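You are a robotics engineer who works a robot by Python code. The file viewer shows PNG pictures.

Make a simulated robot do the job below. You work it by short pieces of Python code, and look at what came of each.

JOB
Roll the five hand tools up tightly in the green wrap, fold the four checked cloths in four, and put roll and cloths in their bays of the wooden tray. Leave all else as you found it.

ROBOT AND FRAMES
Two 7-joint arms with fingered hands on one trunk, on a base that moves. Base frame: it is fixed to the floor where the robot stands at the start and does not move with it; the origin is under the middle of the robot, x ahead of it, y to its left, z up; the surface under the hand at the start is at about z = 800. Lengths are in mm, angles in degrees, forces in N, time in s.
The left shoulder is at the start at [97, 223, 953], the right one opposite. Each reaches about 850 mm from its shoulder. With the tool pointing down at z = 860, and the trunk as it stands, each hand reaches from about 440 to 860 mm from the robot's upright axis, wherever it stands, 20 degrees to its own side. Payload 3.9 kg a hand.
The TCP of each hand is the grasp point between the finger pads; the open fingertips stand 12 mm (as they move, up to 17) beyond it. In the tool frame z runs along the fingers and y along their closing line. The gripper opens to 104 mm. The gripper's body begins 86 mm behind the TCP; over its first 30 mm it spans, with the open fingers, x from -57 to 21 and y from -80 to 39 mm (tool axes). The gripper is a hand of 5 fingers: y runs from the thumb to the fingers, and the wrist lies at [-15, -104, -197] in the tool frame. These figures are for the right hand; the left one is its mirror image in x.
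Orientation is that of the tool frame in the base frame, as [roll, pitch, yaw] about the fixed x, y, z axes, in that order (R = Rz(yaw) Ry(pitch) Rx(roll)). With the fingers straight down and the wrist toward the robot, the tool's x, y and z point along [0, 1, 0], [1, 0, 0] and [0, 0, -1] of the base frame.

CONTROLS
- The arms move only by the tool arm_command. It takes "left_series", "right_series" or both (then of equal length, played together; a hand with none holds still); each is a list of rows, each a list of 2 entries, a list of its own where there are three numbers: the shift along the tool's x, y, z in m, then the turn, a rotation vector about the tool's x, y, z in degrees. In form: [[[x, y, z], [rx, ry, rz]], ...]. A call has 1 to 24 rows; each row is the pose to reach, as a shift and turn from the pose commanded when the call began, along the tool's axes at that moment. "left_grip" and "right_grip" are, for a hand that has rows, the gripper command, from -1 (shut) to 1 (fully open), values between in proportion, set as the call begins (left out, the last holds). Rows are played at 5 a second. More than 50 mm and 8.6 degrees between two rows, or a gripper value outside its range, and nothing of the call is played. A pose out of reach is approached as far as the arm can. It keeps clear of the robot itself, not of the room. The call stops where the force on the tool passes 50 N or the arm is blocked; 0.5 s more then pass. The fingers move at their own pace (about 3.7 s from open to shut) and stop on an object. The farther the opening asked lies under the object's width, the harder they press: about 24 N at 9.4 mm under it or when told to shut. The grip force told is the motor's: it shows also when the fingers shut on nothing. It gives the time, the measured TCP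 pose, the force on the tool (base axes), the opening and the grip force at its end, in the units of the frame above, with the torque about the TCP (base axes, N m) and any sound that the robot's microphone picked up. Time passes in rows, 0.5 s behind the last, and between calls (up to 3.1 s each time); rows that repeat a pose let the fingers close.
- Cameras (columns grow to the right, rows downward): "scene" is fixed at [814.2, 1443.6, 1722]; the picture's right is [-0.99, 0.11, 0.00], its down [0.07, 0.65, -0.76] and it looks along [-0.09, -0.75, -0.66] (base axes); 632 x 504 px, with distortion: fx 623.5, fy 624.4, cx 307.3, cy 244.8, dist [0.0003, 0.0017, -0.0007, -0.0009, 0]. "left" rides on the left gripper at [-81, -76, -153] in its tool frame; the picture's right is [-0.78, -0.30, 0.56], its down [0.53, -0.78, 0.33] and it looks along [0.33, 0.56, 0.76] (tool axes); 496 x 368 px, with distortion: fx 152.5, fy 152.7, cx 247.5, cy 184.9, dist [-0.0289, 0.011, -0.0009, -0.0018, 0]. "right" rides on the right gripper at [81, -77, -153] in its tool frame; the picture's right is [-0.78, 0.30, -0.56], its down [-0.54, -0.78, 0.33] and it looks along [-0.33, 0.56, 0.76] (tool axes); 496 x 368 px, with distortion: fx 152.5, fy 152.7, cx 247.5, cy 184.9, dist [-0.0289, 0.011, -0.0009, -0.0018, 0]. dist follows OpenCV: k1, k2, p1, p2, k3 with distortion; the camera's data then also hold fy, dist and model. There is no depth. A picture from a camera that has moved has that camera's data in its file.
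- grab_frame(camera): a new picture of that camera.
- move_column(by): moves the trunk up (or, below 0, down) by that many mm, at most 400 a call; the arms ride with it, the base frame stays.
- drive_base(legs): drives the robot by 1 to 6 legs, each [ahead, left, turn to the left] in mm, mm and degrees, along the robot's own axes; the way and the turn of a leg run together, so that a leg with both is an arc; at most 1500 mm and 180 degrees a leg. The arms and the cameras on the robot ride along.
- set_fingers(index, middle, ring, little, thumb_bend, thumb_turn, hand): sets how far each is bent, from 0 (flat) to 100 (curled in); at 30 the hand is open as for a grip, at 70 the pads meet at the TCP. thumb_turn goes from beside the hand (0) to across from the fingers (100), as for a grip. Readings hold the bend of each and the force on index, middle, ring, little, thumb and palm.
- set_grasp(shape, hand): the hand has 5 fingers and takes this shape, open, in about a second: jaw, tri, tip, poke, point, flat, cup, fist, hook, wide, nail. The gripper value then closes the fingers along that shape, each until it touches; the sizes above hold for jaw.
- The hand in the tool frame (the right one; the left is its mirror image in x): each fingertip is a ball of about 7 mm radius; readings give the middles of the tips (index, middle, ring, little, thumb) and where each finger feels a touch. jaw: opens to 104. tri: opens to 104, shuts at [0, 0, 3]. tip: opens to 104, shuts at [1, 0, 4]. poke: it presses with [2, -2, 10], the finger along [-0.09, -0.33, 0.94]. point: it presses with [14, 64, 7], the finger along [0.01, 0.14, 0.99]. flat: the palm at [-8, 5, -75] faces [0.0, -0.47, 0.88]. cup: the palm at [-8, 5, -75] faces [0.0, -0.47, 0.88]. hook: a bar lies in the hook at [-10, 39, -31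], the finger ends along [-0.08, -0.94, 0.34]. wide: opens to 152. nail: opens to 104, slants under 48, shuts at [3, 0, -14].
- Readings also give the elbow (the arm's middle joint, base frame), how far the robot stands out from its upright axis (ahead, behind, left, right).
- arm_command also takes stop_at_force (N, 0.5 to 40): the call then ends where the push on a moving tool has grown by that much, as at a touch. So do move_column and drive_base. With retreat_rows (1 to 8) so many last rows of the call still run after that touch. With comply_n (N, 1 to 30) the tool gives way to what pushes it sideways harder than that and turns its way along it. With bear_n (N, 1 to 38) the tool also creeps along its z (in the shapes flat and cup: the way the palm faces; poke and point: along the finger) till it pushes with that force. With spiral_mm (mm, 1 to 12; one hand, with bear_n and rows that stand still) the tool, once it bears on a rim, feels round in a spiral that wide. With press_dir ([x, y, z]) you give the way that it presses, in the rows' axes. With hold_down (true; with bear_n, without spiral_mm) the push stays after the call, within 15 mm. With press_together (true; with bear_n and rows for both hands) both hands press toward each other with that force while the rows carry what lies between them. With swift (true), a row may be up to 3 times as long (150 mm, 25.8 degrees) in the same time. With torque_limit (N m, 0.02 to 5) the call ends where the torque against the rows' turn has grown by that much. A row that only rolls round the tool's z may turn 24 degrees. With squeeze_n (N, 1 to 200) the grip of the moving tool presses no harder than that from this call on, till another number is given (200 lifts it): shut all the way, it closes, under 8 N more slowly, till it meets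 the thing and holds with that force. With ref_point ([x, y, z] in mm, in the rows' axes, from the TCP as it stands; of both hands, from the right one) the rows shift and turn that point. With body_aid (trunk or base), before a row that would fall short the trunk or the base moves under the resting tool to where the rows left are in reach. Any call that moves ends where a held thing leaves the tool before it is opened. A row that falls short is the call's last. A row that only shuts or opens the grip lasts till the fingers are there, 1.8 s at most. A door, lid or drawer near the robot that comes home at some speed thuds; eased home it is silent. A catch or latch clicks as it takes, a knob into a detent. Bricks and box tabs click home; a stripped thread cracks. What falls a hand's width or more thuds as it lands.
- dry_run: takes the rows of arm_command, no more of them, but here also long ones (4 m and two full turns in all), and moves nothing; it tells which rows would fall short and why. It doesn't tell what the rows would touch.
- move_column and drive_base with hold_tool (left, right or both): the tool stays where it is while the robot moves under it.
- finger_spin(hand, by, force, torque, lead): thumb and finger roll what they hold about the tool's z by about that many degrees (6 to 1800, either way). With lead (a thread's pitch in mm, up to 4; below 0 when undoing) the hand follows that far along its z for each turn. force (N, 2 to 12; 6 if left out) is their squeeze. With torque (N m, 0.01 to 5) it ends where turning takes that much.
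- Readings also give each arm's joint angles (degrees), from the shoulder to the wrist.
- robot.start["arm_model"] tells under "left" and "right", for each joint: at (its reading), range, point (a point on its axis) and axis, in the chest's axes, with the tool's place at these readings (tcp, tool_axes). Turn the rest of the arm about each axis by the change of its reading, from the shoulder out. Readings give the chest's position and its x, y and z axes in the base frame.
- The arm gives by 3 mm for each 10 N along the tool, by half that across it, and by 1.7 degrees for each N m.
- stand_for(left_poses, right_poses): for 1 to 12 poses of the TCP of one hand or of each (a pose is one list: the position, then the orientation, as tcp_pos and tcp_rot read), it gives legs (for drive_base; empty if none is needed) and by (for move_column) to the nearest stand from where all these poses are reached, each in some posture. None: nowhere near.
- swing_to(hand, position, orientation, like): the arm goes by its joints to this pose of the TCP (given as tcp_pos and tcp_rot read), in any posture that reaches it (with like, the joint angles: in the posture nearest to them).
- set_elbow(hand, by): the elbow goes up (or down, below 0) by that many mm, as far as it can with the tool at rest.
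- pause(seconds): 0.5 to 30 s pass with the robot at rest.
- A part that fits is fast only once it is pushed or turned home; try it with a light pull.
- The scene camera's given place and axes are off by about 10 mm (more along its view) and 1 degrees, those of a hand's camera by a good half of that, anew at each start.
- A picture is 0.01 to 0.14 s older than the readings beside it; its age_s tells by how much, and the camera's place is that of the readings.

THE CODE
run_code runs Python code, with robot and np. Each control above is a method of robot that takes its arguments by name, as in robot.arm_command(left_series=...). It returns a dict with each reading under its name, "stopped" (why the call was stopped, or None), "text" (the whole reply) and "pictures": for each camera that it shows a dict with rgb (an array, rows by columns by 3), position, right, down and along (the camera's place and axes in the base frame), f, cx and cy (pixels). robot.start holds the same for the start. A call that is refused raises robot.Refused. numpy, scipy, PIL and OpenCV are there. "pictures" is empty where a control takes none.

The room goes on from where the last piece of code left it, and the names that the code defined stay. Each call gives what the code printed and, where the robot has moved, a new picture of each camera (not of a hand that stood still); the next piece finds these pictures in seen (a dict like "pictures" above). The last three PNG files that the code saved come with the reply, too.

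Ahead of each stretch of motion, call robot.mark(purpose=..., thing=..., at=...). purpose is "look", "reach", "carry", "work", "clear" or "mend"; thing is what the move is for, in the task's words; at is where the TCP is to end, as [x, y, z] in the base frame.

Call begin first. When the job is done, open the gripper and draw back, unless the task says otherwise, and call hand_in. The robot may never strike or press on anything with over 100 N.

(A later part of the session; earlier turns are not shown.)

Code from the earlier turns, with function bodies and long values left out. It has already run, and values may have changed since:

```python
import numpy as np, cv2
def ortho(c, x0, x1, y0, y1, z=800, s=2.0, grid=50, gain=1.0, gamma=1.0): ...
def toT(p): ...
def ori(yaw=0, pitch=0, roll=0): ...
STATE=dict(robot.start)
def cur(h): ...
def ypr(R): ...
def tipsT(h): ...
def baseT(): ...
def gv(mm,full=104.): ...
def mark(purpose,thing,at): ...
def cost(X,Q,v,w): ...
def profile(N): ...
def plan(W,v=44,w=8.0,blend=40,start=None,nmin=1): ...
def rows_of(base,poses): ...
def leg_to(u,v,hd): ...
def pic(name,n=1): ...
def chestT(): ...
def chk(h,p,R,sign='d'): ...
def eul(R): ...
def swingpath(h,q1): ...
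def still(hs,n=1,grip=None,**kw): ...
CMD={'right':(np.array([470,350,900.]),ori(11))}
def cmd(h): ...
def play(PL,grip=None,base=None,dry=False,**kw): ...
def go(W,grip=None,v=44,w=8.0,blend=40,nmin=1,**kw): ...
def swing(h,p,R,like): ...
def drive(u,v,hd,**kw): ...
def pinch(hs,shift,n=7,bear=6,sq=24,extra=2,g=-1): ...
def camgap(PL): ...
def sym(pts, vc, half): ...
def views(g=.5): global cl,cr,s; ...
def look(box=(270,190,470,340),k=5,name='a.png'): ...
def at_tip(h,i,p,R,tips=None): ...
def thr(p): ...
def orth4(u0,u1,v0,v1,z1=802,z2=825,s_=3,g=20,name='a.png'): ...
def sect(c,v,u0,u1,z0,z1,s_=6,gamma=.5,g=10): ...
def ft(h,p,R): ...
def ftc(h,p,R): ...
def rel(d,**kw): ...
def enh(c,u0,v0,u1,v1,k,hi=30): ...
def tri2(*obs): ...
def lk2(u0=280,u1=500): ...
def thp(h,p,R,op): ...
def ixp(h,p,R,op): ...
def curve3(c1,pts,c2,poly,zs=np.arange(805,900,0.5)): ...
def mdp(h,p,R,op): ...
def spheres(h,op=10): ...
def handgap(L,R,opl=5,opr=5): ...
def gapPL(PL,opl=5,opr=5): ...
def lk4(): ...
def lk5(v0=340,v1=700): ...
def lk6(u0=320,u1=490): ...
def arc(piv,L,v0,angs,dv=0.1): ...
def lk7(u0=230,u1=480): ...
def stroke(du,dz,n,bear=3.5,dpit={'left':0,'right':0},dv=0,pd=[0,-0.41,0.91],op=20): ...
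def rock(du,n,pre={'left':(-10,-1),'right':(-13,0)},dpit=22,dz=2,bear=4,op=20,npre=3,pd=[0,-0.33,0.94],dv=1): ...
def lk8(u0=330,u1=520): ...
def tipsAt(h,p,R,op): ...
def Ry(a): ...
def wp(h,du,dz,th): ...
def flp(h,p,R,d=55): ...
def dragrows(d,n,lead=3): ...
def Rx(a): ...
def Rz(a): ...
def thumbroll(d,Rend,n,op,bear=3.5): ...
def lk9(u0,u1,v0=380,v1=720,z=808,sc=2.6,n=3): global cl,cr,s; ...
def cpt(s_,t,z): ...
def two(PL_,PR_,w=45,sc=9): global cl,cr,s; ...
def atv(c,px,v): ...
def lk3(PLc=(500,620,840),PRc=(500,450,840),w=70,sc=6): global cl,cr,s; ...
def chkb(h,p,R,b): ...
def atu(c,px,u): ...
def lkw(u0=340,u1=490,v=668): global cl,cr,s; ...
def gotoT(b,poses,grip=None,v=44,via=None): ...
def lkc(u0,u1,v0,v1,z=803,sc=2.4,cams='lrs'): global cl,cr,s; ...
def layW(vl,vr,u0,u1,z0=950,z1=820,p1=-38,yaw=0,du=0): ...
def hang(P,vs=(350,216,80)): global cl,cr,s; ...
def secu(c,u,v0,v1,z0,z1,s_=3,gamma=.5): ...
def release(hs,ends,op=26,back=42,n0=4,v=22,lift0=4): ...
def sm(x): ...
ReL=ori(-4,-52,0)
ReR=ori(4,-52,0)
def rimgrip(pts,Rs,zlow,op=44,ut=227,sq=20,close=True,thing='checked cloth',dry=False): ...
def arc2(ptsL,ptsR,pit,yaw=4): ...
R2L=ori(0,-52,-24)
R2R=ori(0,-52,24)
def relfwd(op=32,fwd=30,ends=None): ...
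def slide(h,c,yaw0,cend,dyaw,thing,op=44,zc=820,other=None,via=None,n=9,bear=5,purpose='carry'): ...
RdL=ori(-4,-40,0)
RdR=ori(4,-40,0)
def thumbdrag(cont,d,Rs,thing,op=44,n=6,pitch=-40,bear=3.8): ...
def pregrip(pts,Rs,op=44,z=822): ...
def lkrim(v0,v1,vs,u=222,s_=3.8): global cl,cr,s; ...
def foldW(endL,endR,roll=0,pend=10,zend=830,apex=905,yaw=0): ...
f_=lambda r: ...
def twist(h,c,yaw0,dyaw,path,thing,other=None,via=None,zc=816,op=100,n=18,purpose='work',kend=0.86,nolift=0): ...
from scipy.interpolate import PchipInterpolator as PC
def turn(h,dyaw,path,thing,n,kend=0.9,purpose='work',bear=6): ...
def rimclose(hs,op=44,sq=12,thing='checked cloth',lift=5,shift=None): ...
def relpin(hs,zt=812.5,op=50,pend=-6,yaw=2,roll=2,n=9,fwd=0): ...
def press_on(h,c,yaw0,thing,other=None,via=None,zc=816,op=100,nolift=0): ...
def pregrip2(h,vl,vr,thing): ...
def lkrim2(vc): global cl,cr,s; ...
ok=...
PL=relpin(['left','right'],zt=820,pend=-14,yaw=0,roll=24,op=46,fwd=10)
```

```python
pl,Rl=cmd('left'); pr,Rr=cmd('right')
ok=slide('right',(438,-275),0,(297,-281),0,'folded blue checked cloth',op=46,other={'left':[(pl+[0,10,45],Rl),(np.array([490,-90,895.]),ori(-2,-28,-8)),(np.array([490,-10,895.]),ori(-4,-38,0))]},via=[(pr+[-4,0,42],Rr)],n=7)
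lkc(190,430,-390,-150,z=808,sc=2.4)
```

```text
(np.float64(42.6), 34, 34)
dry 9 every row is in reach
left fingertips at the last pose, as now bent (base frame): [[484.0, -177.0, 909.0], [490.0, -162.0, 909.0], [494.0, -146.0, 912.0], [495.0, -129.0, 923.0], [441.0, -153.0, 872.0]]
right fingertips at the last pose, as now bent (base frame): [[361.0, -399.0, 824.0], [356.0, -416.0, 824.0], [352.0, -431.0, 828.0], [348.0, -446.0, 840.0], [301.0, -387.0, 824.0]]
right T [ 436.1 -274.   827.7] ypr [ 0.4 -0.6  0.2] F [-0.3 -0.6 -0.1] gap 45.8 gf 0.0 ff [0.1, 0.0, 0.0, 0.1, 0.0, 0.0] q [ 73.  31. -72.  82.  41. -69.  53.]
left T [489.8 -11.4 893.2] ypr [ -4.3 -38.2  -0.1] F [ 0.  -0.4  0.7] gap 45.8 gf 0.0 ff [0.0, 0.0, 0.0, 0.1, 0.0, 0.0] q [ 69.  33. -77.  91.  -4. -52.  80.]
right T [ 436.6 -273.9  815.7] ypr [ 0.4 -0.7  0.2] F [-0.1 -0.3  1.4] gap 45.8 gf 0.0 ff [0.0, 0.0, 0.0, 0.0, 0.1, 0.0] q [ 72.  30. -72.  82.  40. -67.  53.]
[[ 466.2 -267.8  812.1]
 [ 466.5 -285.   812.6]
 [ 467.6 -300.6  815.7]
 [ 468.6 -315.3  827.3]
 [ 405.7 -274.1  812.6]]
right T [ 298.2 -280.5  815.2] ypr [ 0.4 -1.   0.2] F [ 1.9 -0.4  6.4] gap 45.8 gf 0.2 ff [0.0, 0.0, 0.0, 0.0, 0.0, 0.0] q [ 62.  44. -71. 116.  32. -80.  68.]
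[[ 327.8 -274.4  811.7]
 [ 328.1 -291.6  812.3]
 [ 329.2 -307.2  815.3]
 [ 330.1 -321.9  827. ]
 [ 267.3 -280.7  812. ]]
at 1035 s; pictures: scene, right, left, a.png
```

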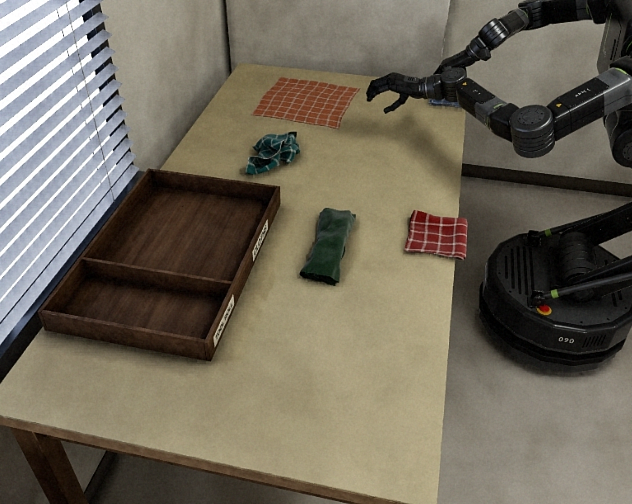

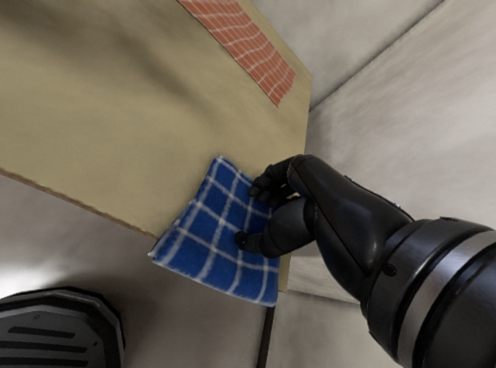

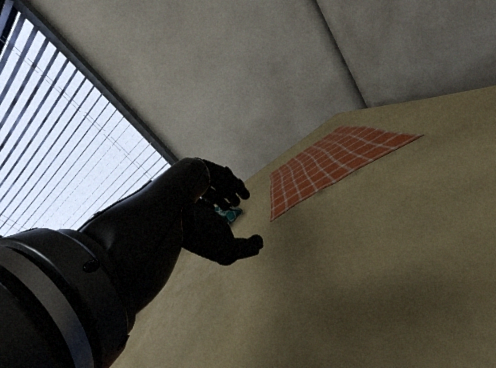

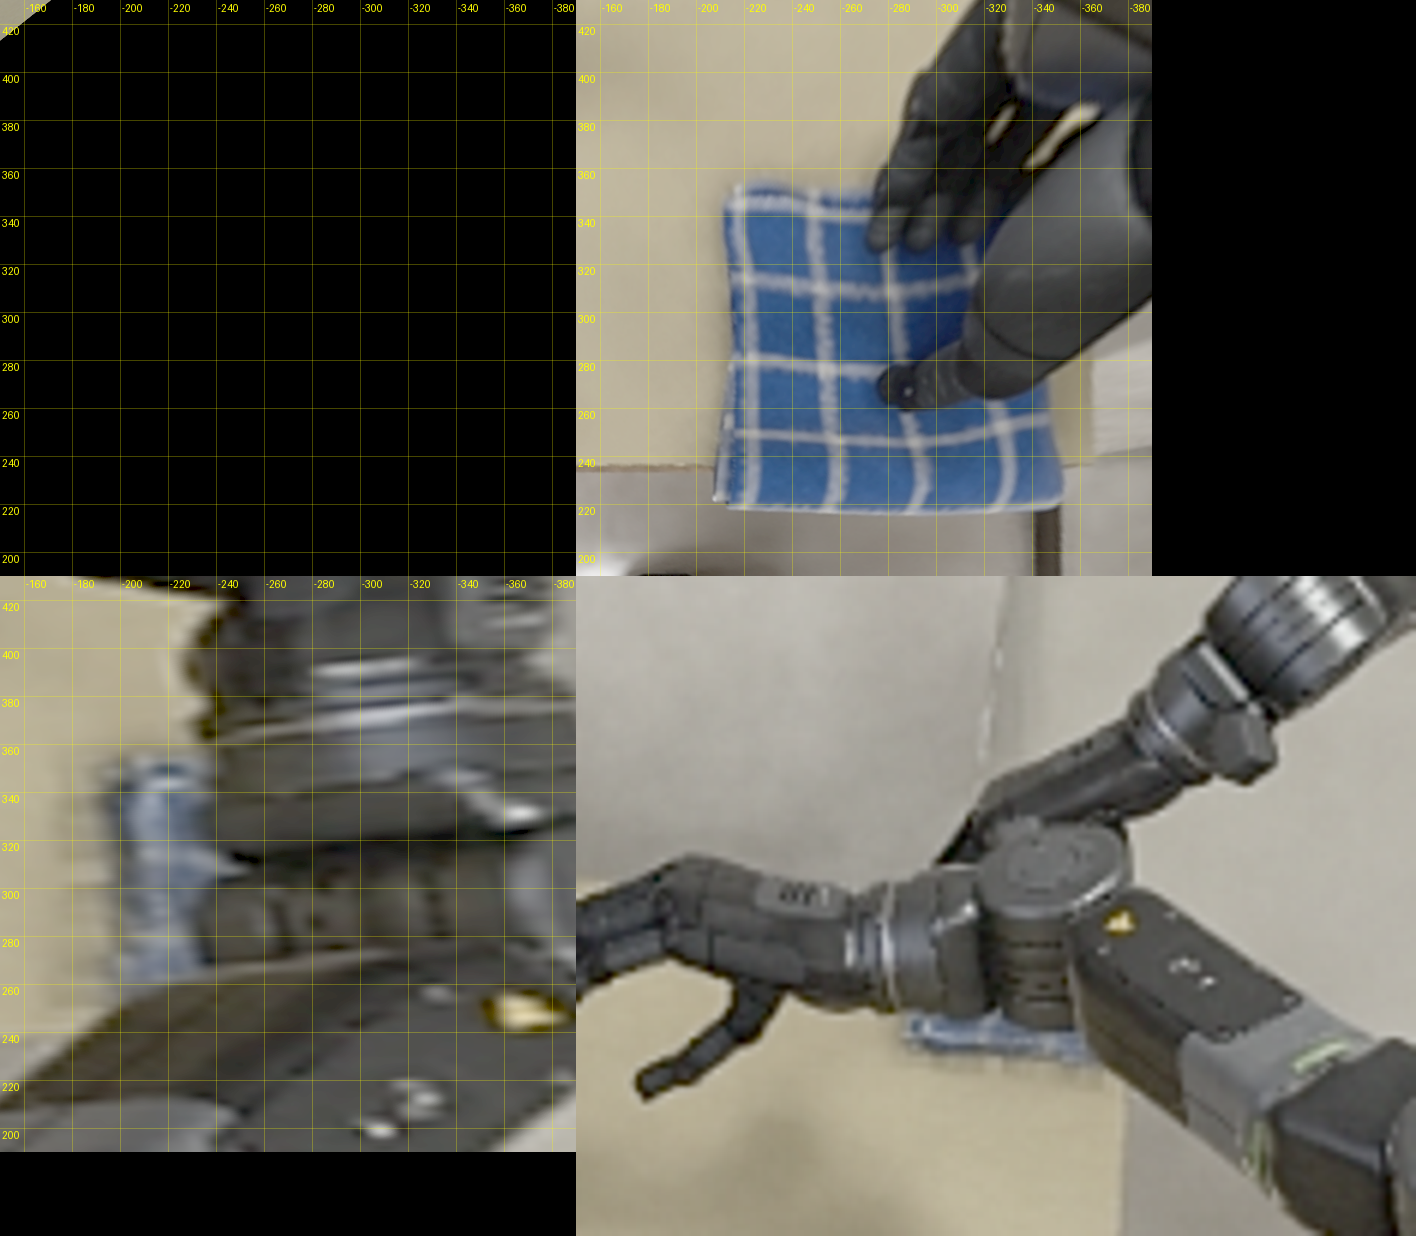

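```python
pr,Rr=cur('right')
mark('reach','orange checked cloth',[655,-20,890])
ok=gotoT((-95,-90,0),{'left':thp('left',(636,-20,868),RdL,44),'right':thp('right',(624,-252,868),RdR,44)},via={'right':[(pr+[0,0,45],Rr),(pr+[100,0,80],ori(2,-20,0))]})
print(toT(STATE['left_elbow']),toT(STATE['right_elbow']))
lkc(550,920,-330,50,z=803,sc=1.5)
```

```text
gap (np.float64(43.7), 34, 34)
dry 9 every row is in reach
left fingertips at the last pose, as now bent (base frame): [[527.0, -243.0, 905.0], [533.0, -228.0, 905.0], [537.0, -212.0, 908.0], [538.0, -195.0, 919.0], [486.0, -220.0, 866.0]]
right fingertips at the last pose, as now bent (base frame): [[450.0, -443.0, 901.0], [445.0, -460.0, 901.0], [440.0, -475.0, 905.0], [429.0, -488.0, 914.0], [402.0, -437.0, 863.0]]
left T [552.  -61.2 887.9] ypr [ -4.6 -40.    0.3] F [-0.  -0.5  0.7] gap 45.8 gf 0.0 ff [0.0, 0.0, 0.0, 0.0, 0.0, 0.0] q [ 72.  19. -77.  69.  -7. -44.  82.]
right T [ 539.2 -290.2  883.8] ypr [  3.7 -39.7   0.3] F [-1.8 -0.2 -1.6] gap 46.2 gf 0.1 ff [0.0, 0.0, 0.0, 0.1, 0.1, 0.0] q [ 64.  31. -66.  78.  -5. -40.  73.]
left T [658.6 -18.6 888.7] ypr [ -4.3 -40.1   0.1] F [-0.1 -0.3  0.7] gap 45.8 gf 0.0 ff [0.0, 0.0, 0.0, 0.0, 0.0, 0.1] q [ 72.  19. -77.  70.  -7. -44.  82.]
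right T [ 647.1 -247.8  884.9] ypr [  3.9 -39.8   0.3] F [-1.4 -0.7 -1.5] gap 46.2 gf 0.2 ff [0.0, 0.0, 0.1, 0.0, 0.0, 0.0] q [ 64.  31. -66.  78.  -5. -40.  73.]
base [-87.7 -91.7   0.5]
[ 236.3  224.  1000. ] [ 201.4 -464.5  978. ]
at 1039 s; pictures: scene, right, left, a.png
```

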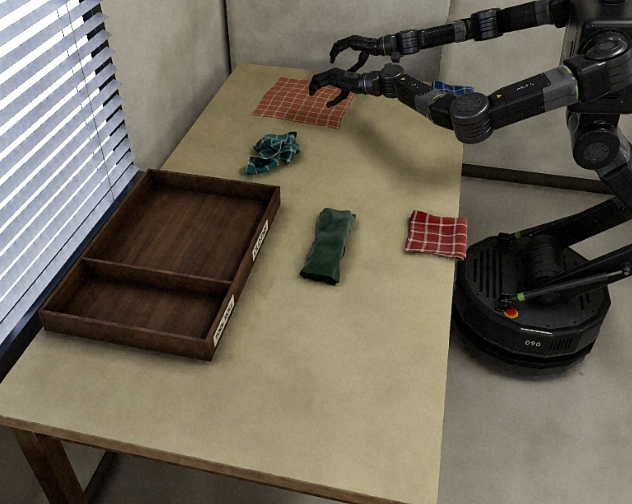

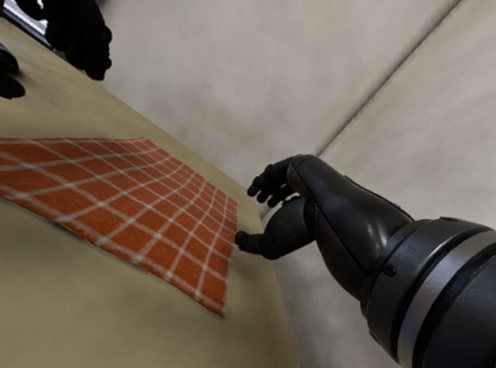

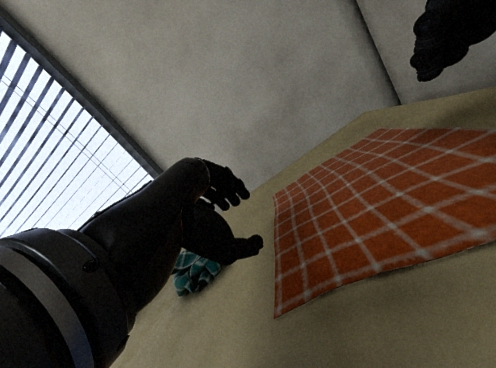

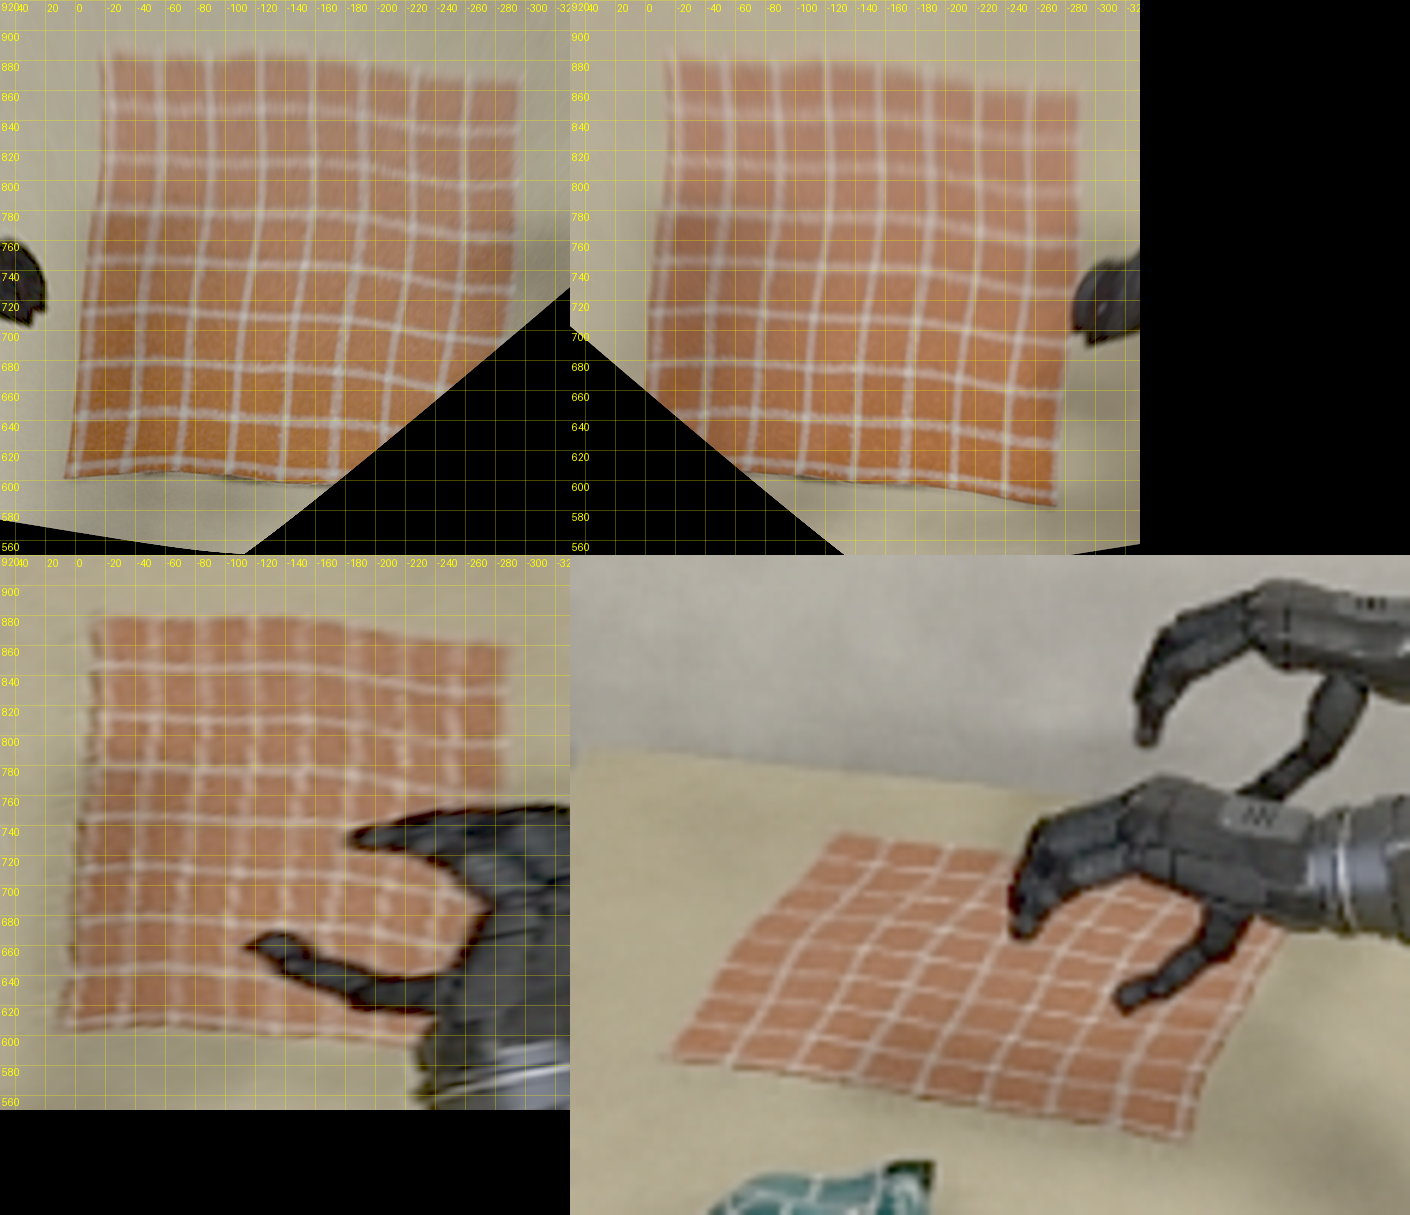

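```python
cont={'left':(640,-22),'right':(623,-252)}; Rs={'left':RdL,'right':RdR}
W={h:[thp(h,(c[0],c[1],840),Rs[h],46),thp(h,(c[0],c[1],817+max(0,cmd(h)[0][2]-cur(h)[0][2])),Rs[h],46)] for h,c in cont.items()}
go(W,v=26,blend=12)
rel({h:[0,0,808.5-tipsT(h)[4][2]] for h in cont},v=6,stop_at_force=2.5)
CMD.clear(); PL={}
for h in cont:
    p,R=cur(h); t=tipsT(h)[4]; print(t); du=362-t[0]
    F=PC([0,0.3,0.6,0.82,1],[0,22,58,88,92])
    f=np.concatenate([[0,0],profile(16)[0]])
    PL[h]=[(p+np.array([du*k,float(F(k))+(1 if h=='left' else -1)*k*0.3,0]),R) for k in f]
mark('work','orange checked cloth',PL['left'][-1][0]-[108,0,0])
a=np.radians(40); play(PL,bear_n=3.8,press_dir=[0,-np.sin(a),np.cos(a)]); CMD.clear()
print(tipsT('left')[4],tipsT('right')[4])
s=pic('scene',6); ortho(s,200,720,-360,200,z=803,s=1.6,gamma=.5,grid=20).save('a.png')
```

```text
left T [662.  -23.5 838.7] ypr [ -4.4 -40.    0.3] F [ 0.  -0.4  0.7] gap 45.8 gf 0.0 ff [0.1, 0.0, 0.0, 0.0, 0.1, 0.0] q [ 67.  16. -76.  62. -16. -40.  86.]
right T [ 645.  -251.7  839.4] ypr [  3.9 -39.7   0.3] F [-1.4 -0.1 -1.6] gap 46.2 gf 0.1 ff [0.0, 0.0, 0.1, 0.1, 0.0, 0.0] q [ 59.  29. -64.  74. -13. -35.  77.]
STOPPED: stopped in row 2 (right hand): the force on the tool changed by as much as was asked; the commanded pose now lies on the row's line, as far along as the tool got
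left T [661.7 -23.3 831.6] ypr [ -4.3 -40.    0.1] F [ 0.2 -0.3  2.8] gap 46.2 gf 0.0 ff [0.1, 0.0, 0.0, 0.1, 0.1, 0.1] q [ 66.  15. -76.  61. -17. -40.  87.]
right T [ 644.6 -251.6  830.8] ypr [  3.9 -39.7   0.3] F [-1.3 -0.3  1.2] gap 44.8 gf 0.0 ff [0.0, 0.0, 0.1, 0.1, 0.0, 0.0] q [ 58.  28. -64.  72. -14. -34.  77.]
[640.9 -21.7 810.1]
[ 624.6 -253.2  810.4]
left T [382.1  68.3 832.8] ypr [ -4.2 -40.2   0. ] F [ 0.8 -0.8  4.8] gap 46.9 gf 0.1 ff [0.0, 0.0, 0.0, 0.1, 0.3, 0.0] q [ 38.  52. -72. 128. -31. -67.  87.]
right T [ 381.8 -157.7  832.1] ypr [  3.9 -40.    0.4] F [0.3 0.3 5.1] gap 46.5 gf 0.1 ff [0.0, 0.0, 0.0, 0.1, 0.1, 0.0] q [ 30.  32. -65. 124. -34. -73.  72.]
[360.   70.1 811.1] [ 360.5 -159.5  810.1]
at 1047 s; pictures: scene, right, left, a.png
```

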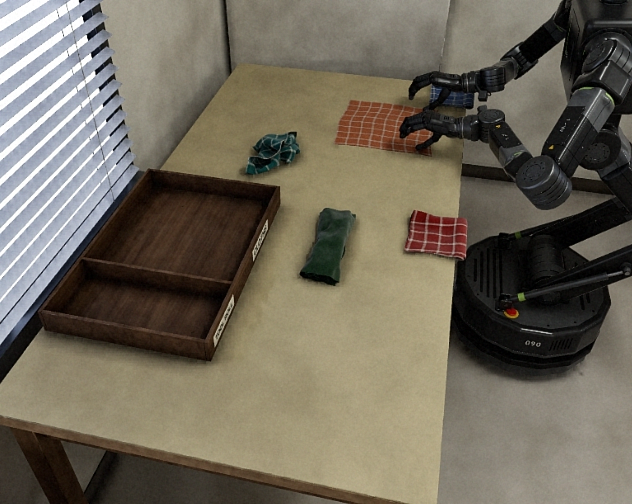

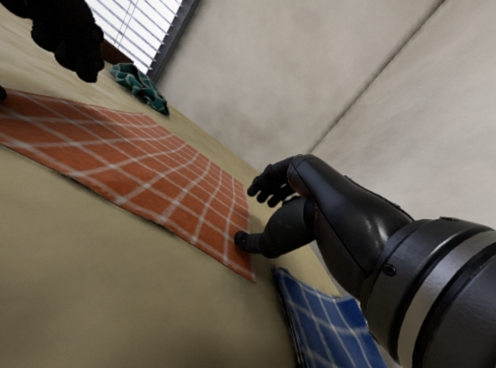

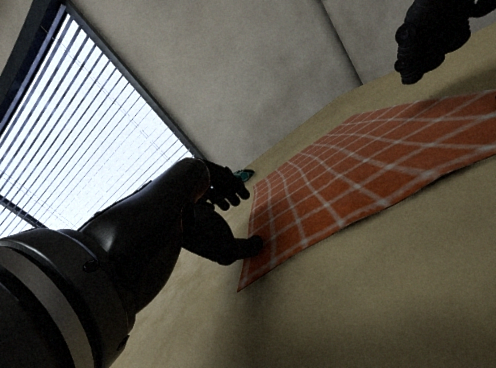

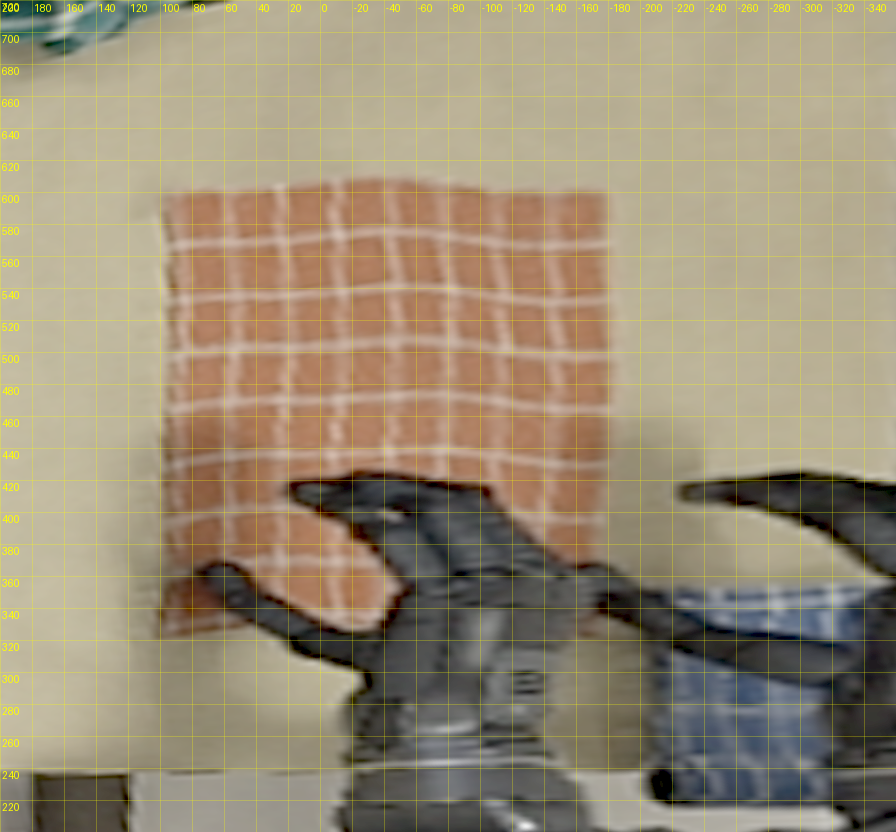

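```python
b=baseT(); drive(b[0]-100,b[1]+3,0)
print(tipsT('left')[4],tipsT('right')[4])
a=np.radians(40)
play(dragrows({h:(252-tipsT(h)[4][0],0) for h in ('left','right')},2,lead=1),bear_n=3.8,press_dir=[0,-np.sin(a),np.cos(a)]); CMD.clear()
tl=tipsT('left')[4]; tr=tipsT('right')[4]; print(tl,tr)
mark('reach','near edge of the orange checked cloth',[215,tl[1]+9,848])
pregrip({'left':tl[1]+9,'right':tr[1]-4},{'left':ReL,'right':ReR})
lkrim(-210,120,100)
```

```text
left T [283.   67.6 832.4] ypr [ -4.7 -40.2  -0. ] F [ 0.2 -1.   3.7] gap 46.2 gf 0.1 ff [0.0, 0.0, 0.1, 0.1, 0.0, 0.0] q [ 38.  52. -72. 128. -30. -67.  87.]
right T [ 279.8 -159.   831.7] ypr [  3.5 -39.8   0.4] F [-0.7 -0.1  4.1] gap 46.5 gf 0.1 ff [0.0, 0.1, 0.1, 0.0, 0.1, 0.0] q [ 30.  32. -65. 124. -34. -73.  72.]
base [-190.5  -88.2   -0.2]
[260.9  69.6 810.7] [ 258.4 -160.6  809.8]
left T [274.2  67.8 832.5] ypr [ -4.7 -40.1   0.1] F [ 0.6 -0.3  4. ] gap 46.2 gf 0.0 ff [0.0, 0.0, 0.0, 0.0, 0.2, 0.0] q [ 37.  52. -72. 130. -32. -68.  87.]
right T [ 273.1 -159.1  831.6] ypr [  3.4 -39.8   0.3] F [-0.7 -0.   3.2] gap 45.5 gf 0.2 ff [0.0, 0.0, 0.0, 0.1, 0.0, 0.1] q [ 30.  32. -65. 125. -35. -74.  72.]
[252.3  69.5 810.2] [ 251.9 -159.8  809.6]
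left T [213.4  77.7 846.7] ypr [ -4.2 -52.   -0.2] F [-0.  -0.6  0.9] gap 47.2 gf 0.0 ff [0.0, 0.0, 0.0, 0.0, 0.1, 0.0] q [ 25.  56. -75. 135. -59. -73.  96.]
right T [ 215.9 -163.9  844.8] ypr [  3.8 -51.9   0.3] F [-1.8  0.1 -1.7] gap 45.8 gf 0.1 ff [0.0, 0.0, 0.1, 0.0, 0.1, 0.1] q [ 21.  36. -71. 130. -60. -74.  80.]
at 1052 s; pictures: scene, right, left, a.png
```

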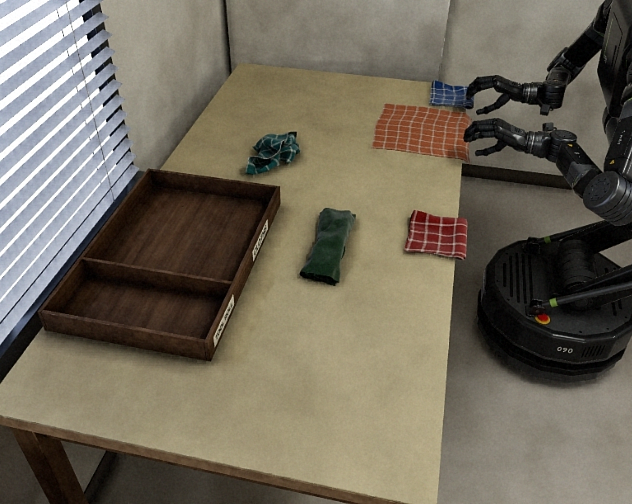

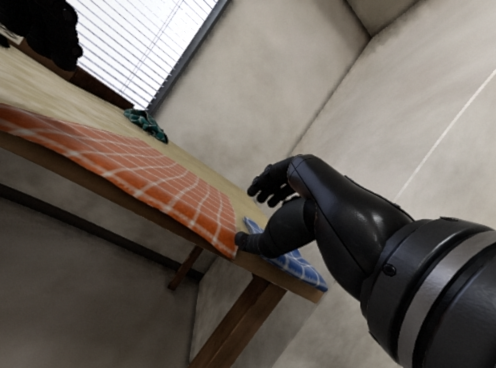

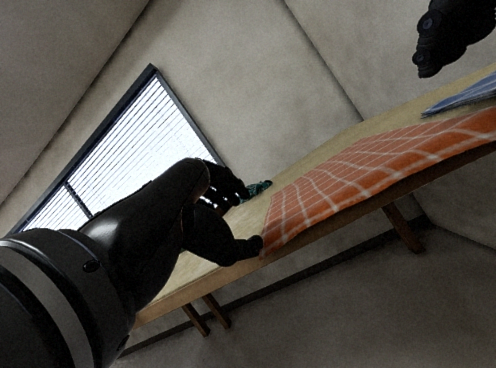

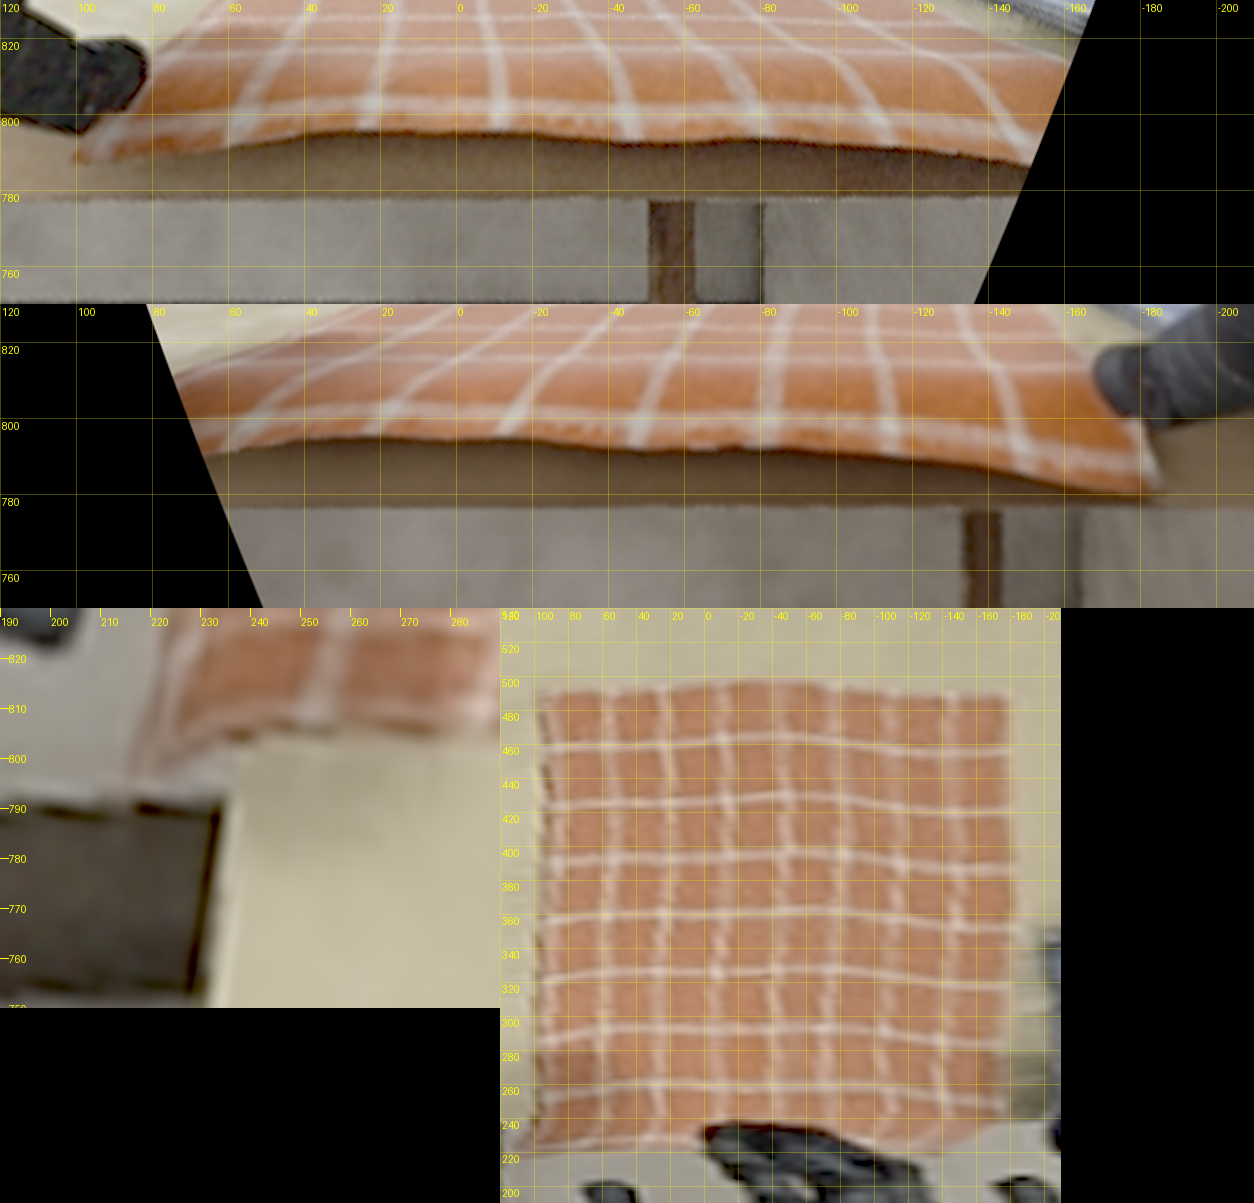

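```python
ok=rimgrip({'left':78,'right':-160},{'left':ReL,'right':ReR},{'left':779,'right':773},close=False,thing='near edge of the orange checked cloth')
if ok:
    rimclose(['left','right'],thing='orange checked cloth',lift=6,sq=12)
    sp=cmd('left')[0][1]-cmd('right')[0][1]; print(sp)
    W=foldW((463,-43+sp/2+1),(456,-43-sp/2-1),roll=2,pend=22,zend=827,yaw=2)
    PL=plan(W,v=24,blend=25,start={h:cmd(h) for h in W}); print(gapPL(PL)); r=play(PL,dry=True)
    two((222,78,805),(222,-160,805),w=50,sc=7)
```

```text
(np.float64(51.2), 34, 34)
dry 7 every row is in reach
left fingertips at the last pose, as now bent (base frame): [[272.0, -16.0, 848.0], [279.0, -1.0, 848.0], [282.0, 15.0, 850.0], [281.0, 33.0, 860.0], [239.0, 4.0, 800.0]]
right fingertips at the last pose, as now bent (base frame): [[205.0, -227.0, 847.0], [200.0, -243.0, 847.0], [194.0, -258.0, 851.0], [182.0, -271.0, 860.0], [165.0, -223.0, 799.0]]
left T [242.6  75.7 826.5] ypr [ -4.2 -52.   -0.2] F [ 0.  -0.4  0.9] gap 44.8 gf 0.1 ff [0.0, 0.0, 0.0, 0.0, 0.0, 0.0] q [ 27.  54. -75. 128. -58. -69.  99.]
right T [ 243.6 -160.5  825.6] ypr [  3.8 -51.9   0.3] F [-2.3  0.1 -1.7] gap 44.1 gf 0.1 ff [0.0, 0.0, 0.1, 0.1, 0.4, 0.0] q [ 22.  34. -70. 124. -59. -70.  84.]
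[[263.3  68.3 847.3]
 [226.4  76.8 800.6]]
[[ 264.5 -153.   845.9]
 [ 227.4 -161.8  799.6]]
left T [229.5  76.8 817.7] ypr [ -4.2 -52.   -0.2] F [-0.1 -0.7  1. ] gap 0.0 gf 0.3 ff [0.0, 0.1, 0.0, 0.0, 0.0, 0.0] q [ 25.  54. -76. 128. -61. -70. 100.]
right T [ 230.9 -160.8  817.6] ypr [  3.8 -51.9   0.3] F [-1.8  0.  -1.7] gap 3.1 gf 0.1 ff [0.1, 0.0, 0.0, 0.0, 0.1, 0.0] q [ 20.  35. -71. 124. -62. -71.  85.]
[[236.3  70.5 819.5]
 [234.4  87.8 815.8]
 [232.  103.6 817.4]
 [227.1  77.3 807.4]]
[[ 233.4 -154.6  816.1]
 [ 233.4 -171.7  814.1]
 [ 232.8 -187.6  817.6]
 [ 221.6 -161.4  801.2]]
238.19826318866023
(np.float64(42.7), 34, 34)
dry 15 every row is in reach
left fingertips at the last pose, as now bent (base frame): [[464.0, -78.0, 820.0], [467.0, -61.0, 820.0], [474.0, -46.0, 825.0], [485.0, -33.0, 834.0], [455.0, -68.0, 825.0]]
right fingertips at the last pose, as now bent (base frame): [[384.0, -291.0, 823.0], [379.0, -307.0, 821.0], [377.0, -323.0, 824.0], [378.0, -340.0, 834.0], [368.0, -292.0, 828.0]]
at 1058 s; pictures: scene, right, left, b.png
```

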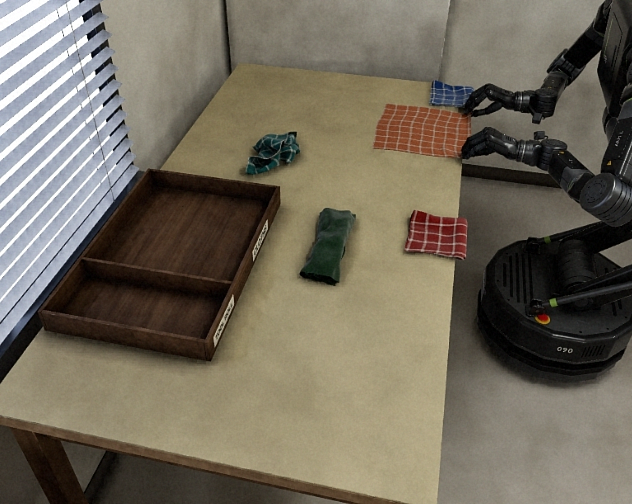

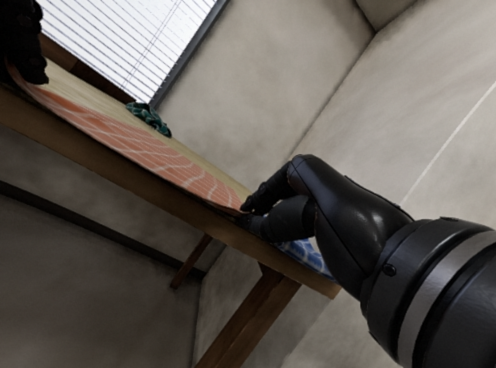

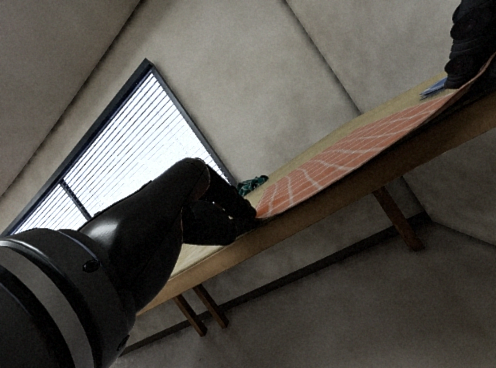

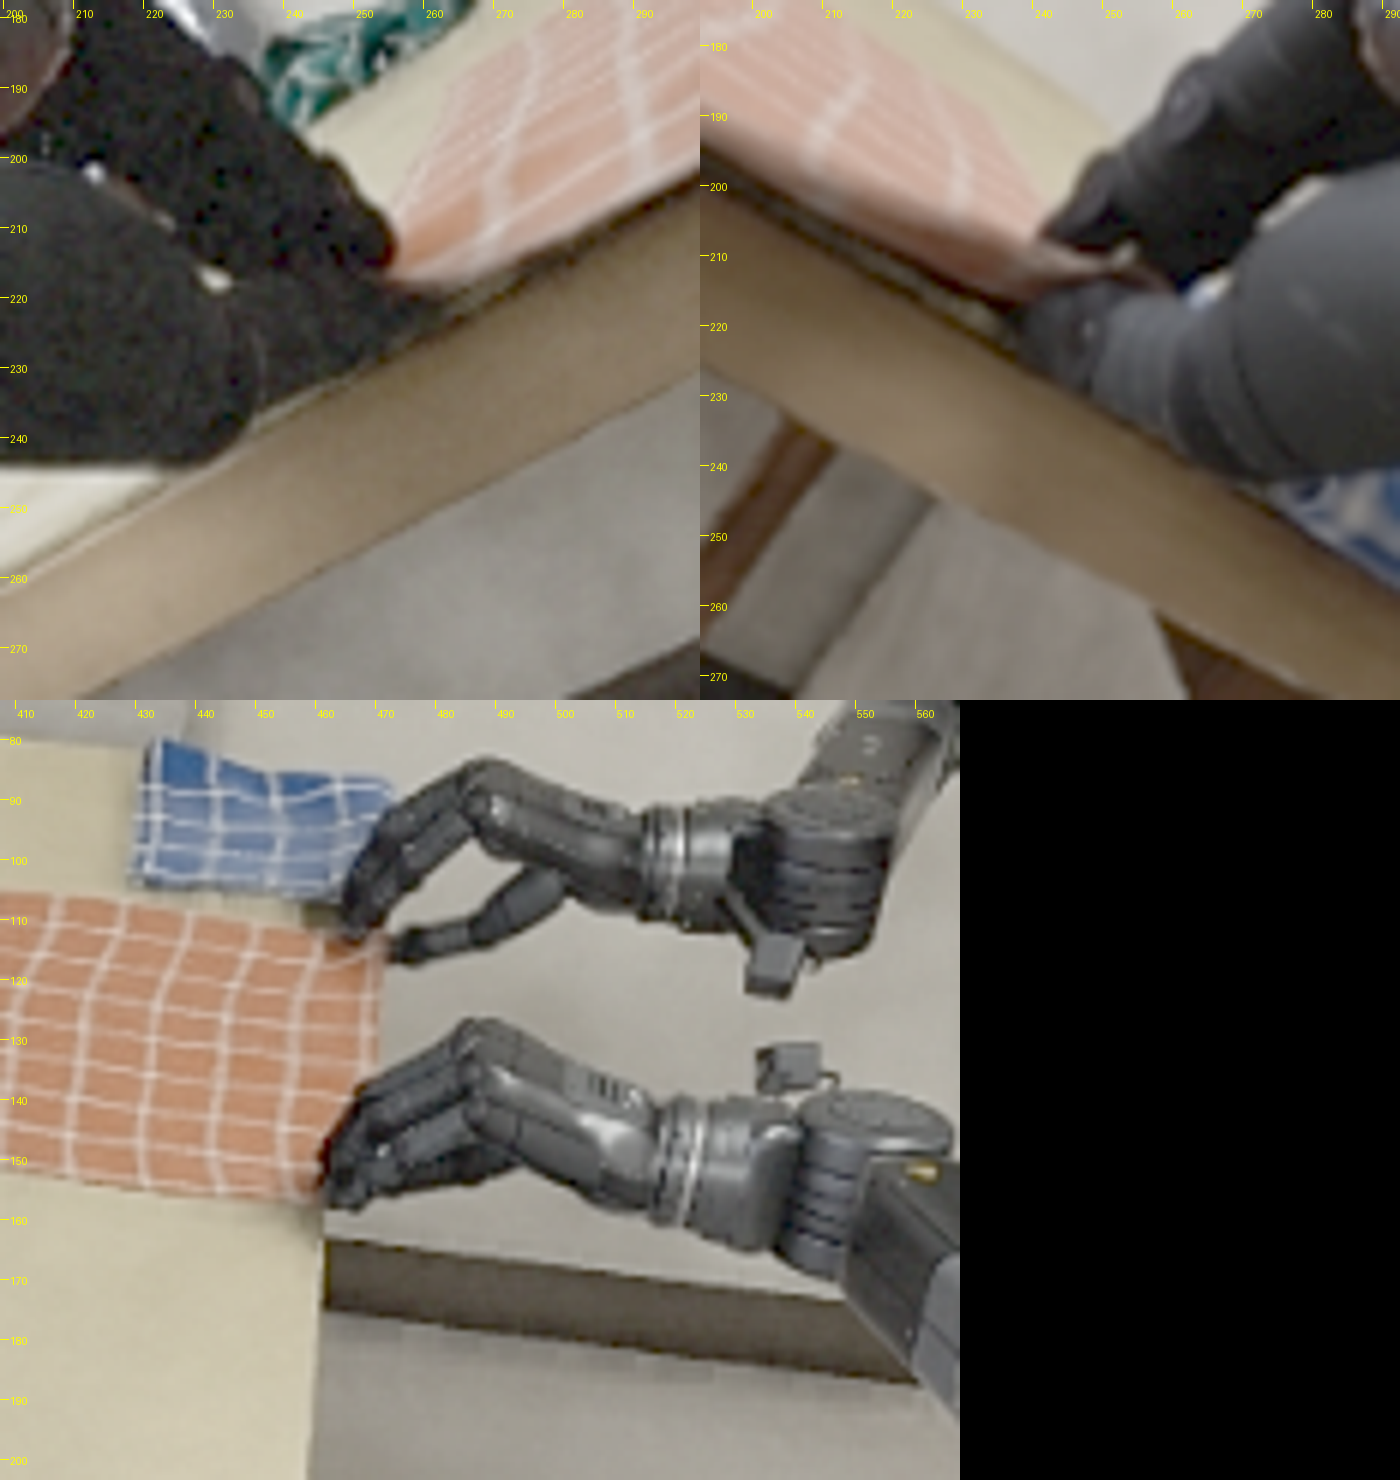

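```python
mark('work','orange checked cloth',PL['left'][-1][0]); play({h:[cmd(h)]*2+PL[h] for h in PL})
lkc(290,530,-210,130,z=806,sc=2.0)
```

```text
left T [464.   75.5 825.3] ypr [-2.2 21.7 -2.2] F [-0.1 -0.3 -0.2] gap 0.0 gf 11.6 ff [0.0, 0.0, 0.0, 0.0, 0.1, 0.0] q [ 78.  16. -62.  45.  58. -79.  24.]
right T [ 457.6 -163.8  824.5] ypr [ 1.7 22.2  1.9] F [0.1 0.3 0.3] gap 0.0 gf 11.5 ff [0.0, 0.0, 0.0, 0.0, 0.0, 0.0] q [ 74.   1. -43.  40.  36. -85.  24.]
at 1062 s; pictures: scene, right, left, a.png
```

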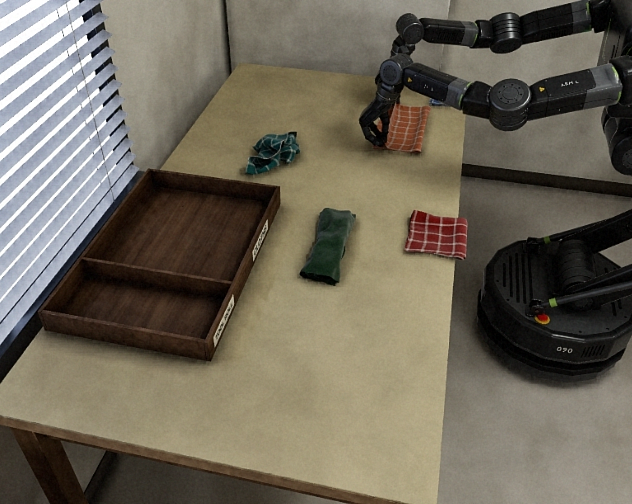

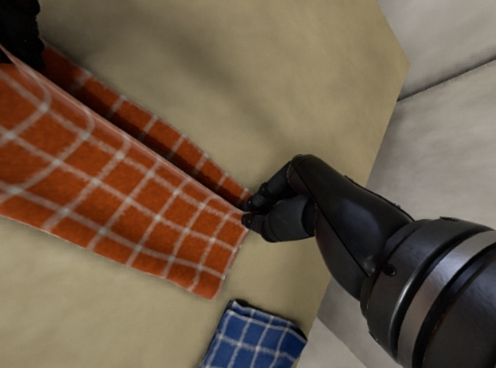

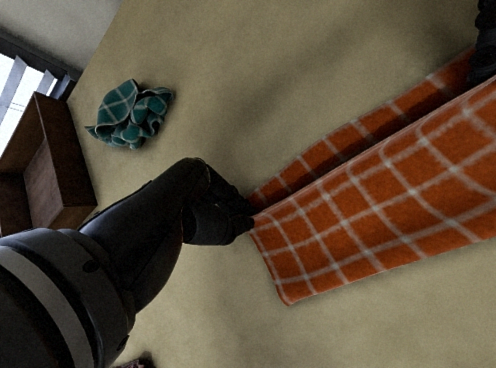

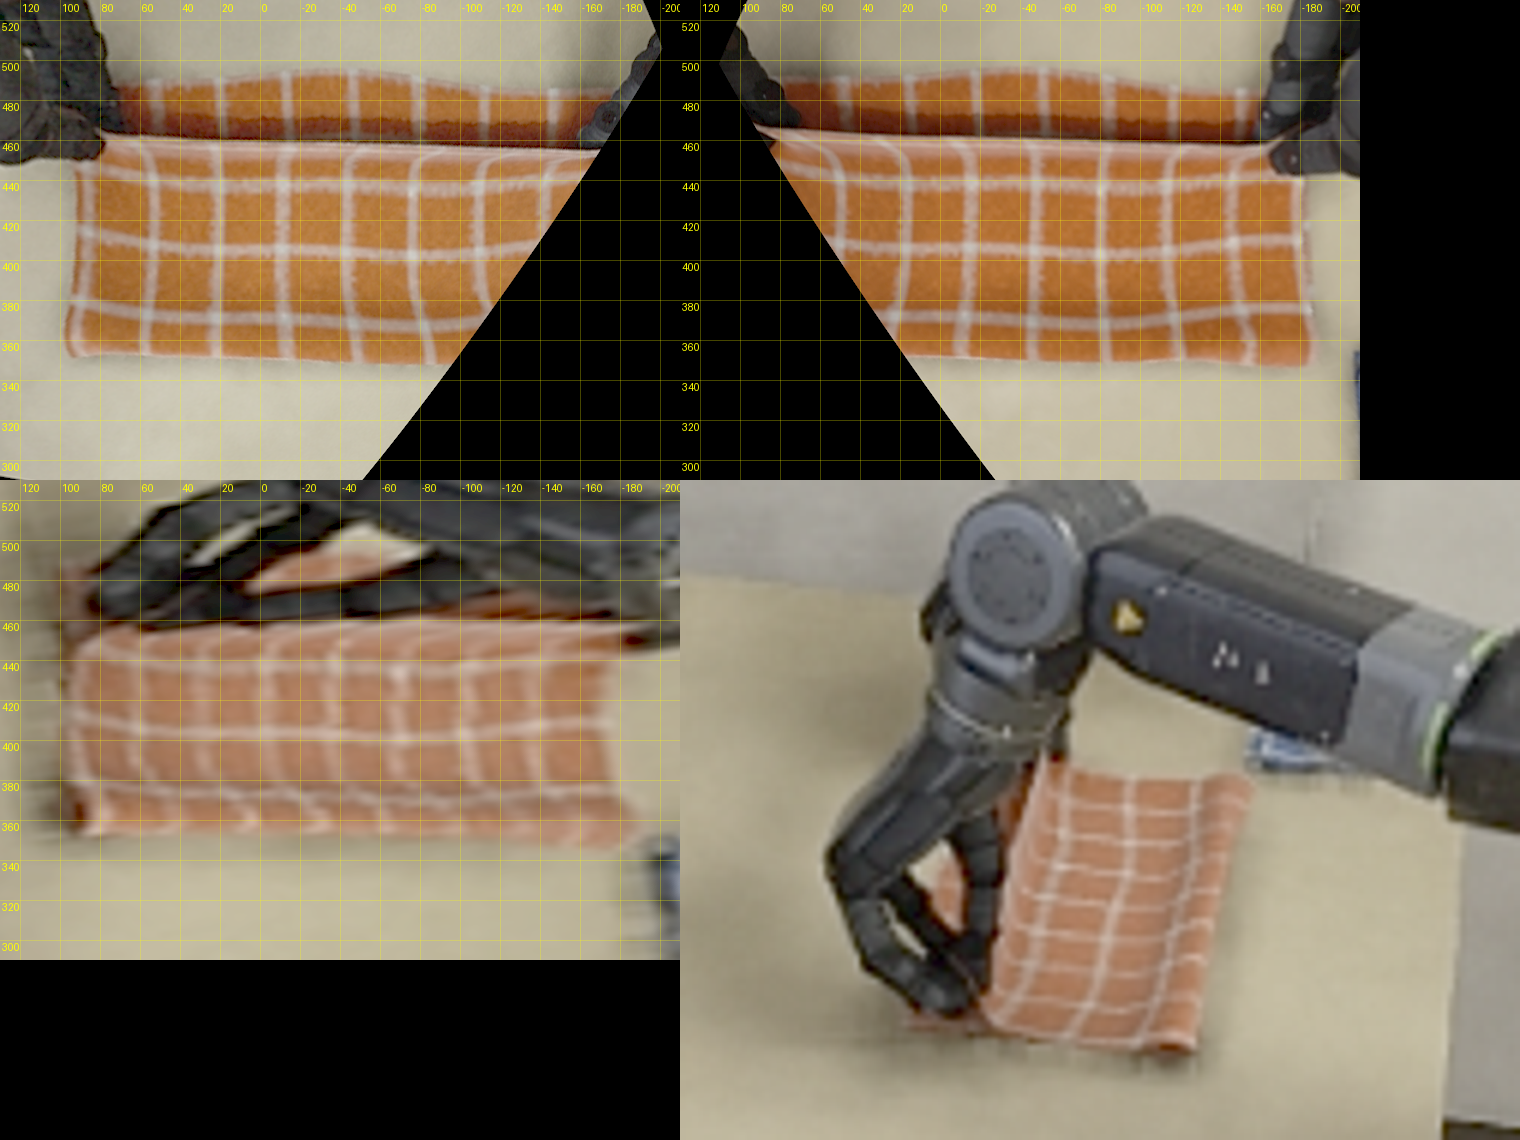

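```python
PL=relpin(['left','right'],zt=814,fwd=9)
mark('clear','orange checked cloth',PL['left'][-1][0]); play(PL,grip={'left':gv(50),'right':gv(50)})
print(tipsT('left')[[0,1,4]],tipsT('right')[[0,1,4]])
lkc(290,530,-210,130,z=806,sc=2.0)
```

```text
left T [498.6  75.6 820.8] ypr [-2.2 -5.9 -2.1] F [-0.2  0.2  0. ] gap 49.3 gf 0.1 ff [0.0, 0.0, 0.0, 0.0, 0.0, 0.0] q [ 69.  27. -65.  70.  39. -58.  42.]
right T [ 492.  -164.3  820. ] ypr [ 2.1 -5.8  1.9] F [-0.8 -0.6 -0.6] gap 48.6 gf 0.0 ff [0.0, 0.1, 0.0, 0.0, 0.0, 0.0] q [ 61.  11. -48.  67.  21. -67.  38.]
[[531.   68.  820.2]
 [531.7  84.8 819.6]
 [465.5  77.7 813.8]] [[ 523.8 -157.   820. ]
 [ 525.1 -173.7  818.3]
 [ 459.7 -164.9  813.4]]
at 1064 s; pictures: scene, right, left, a.png
```

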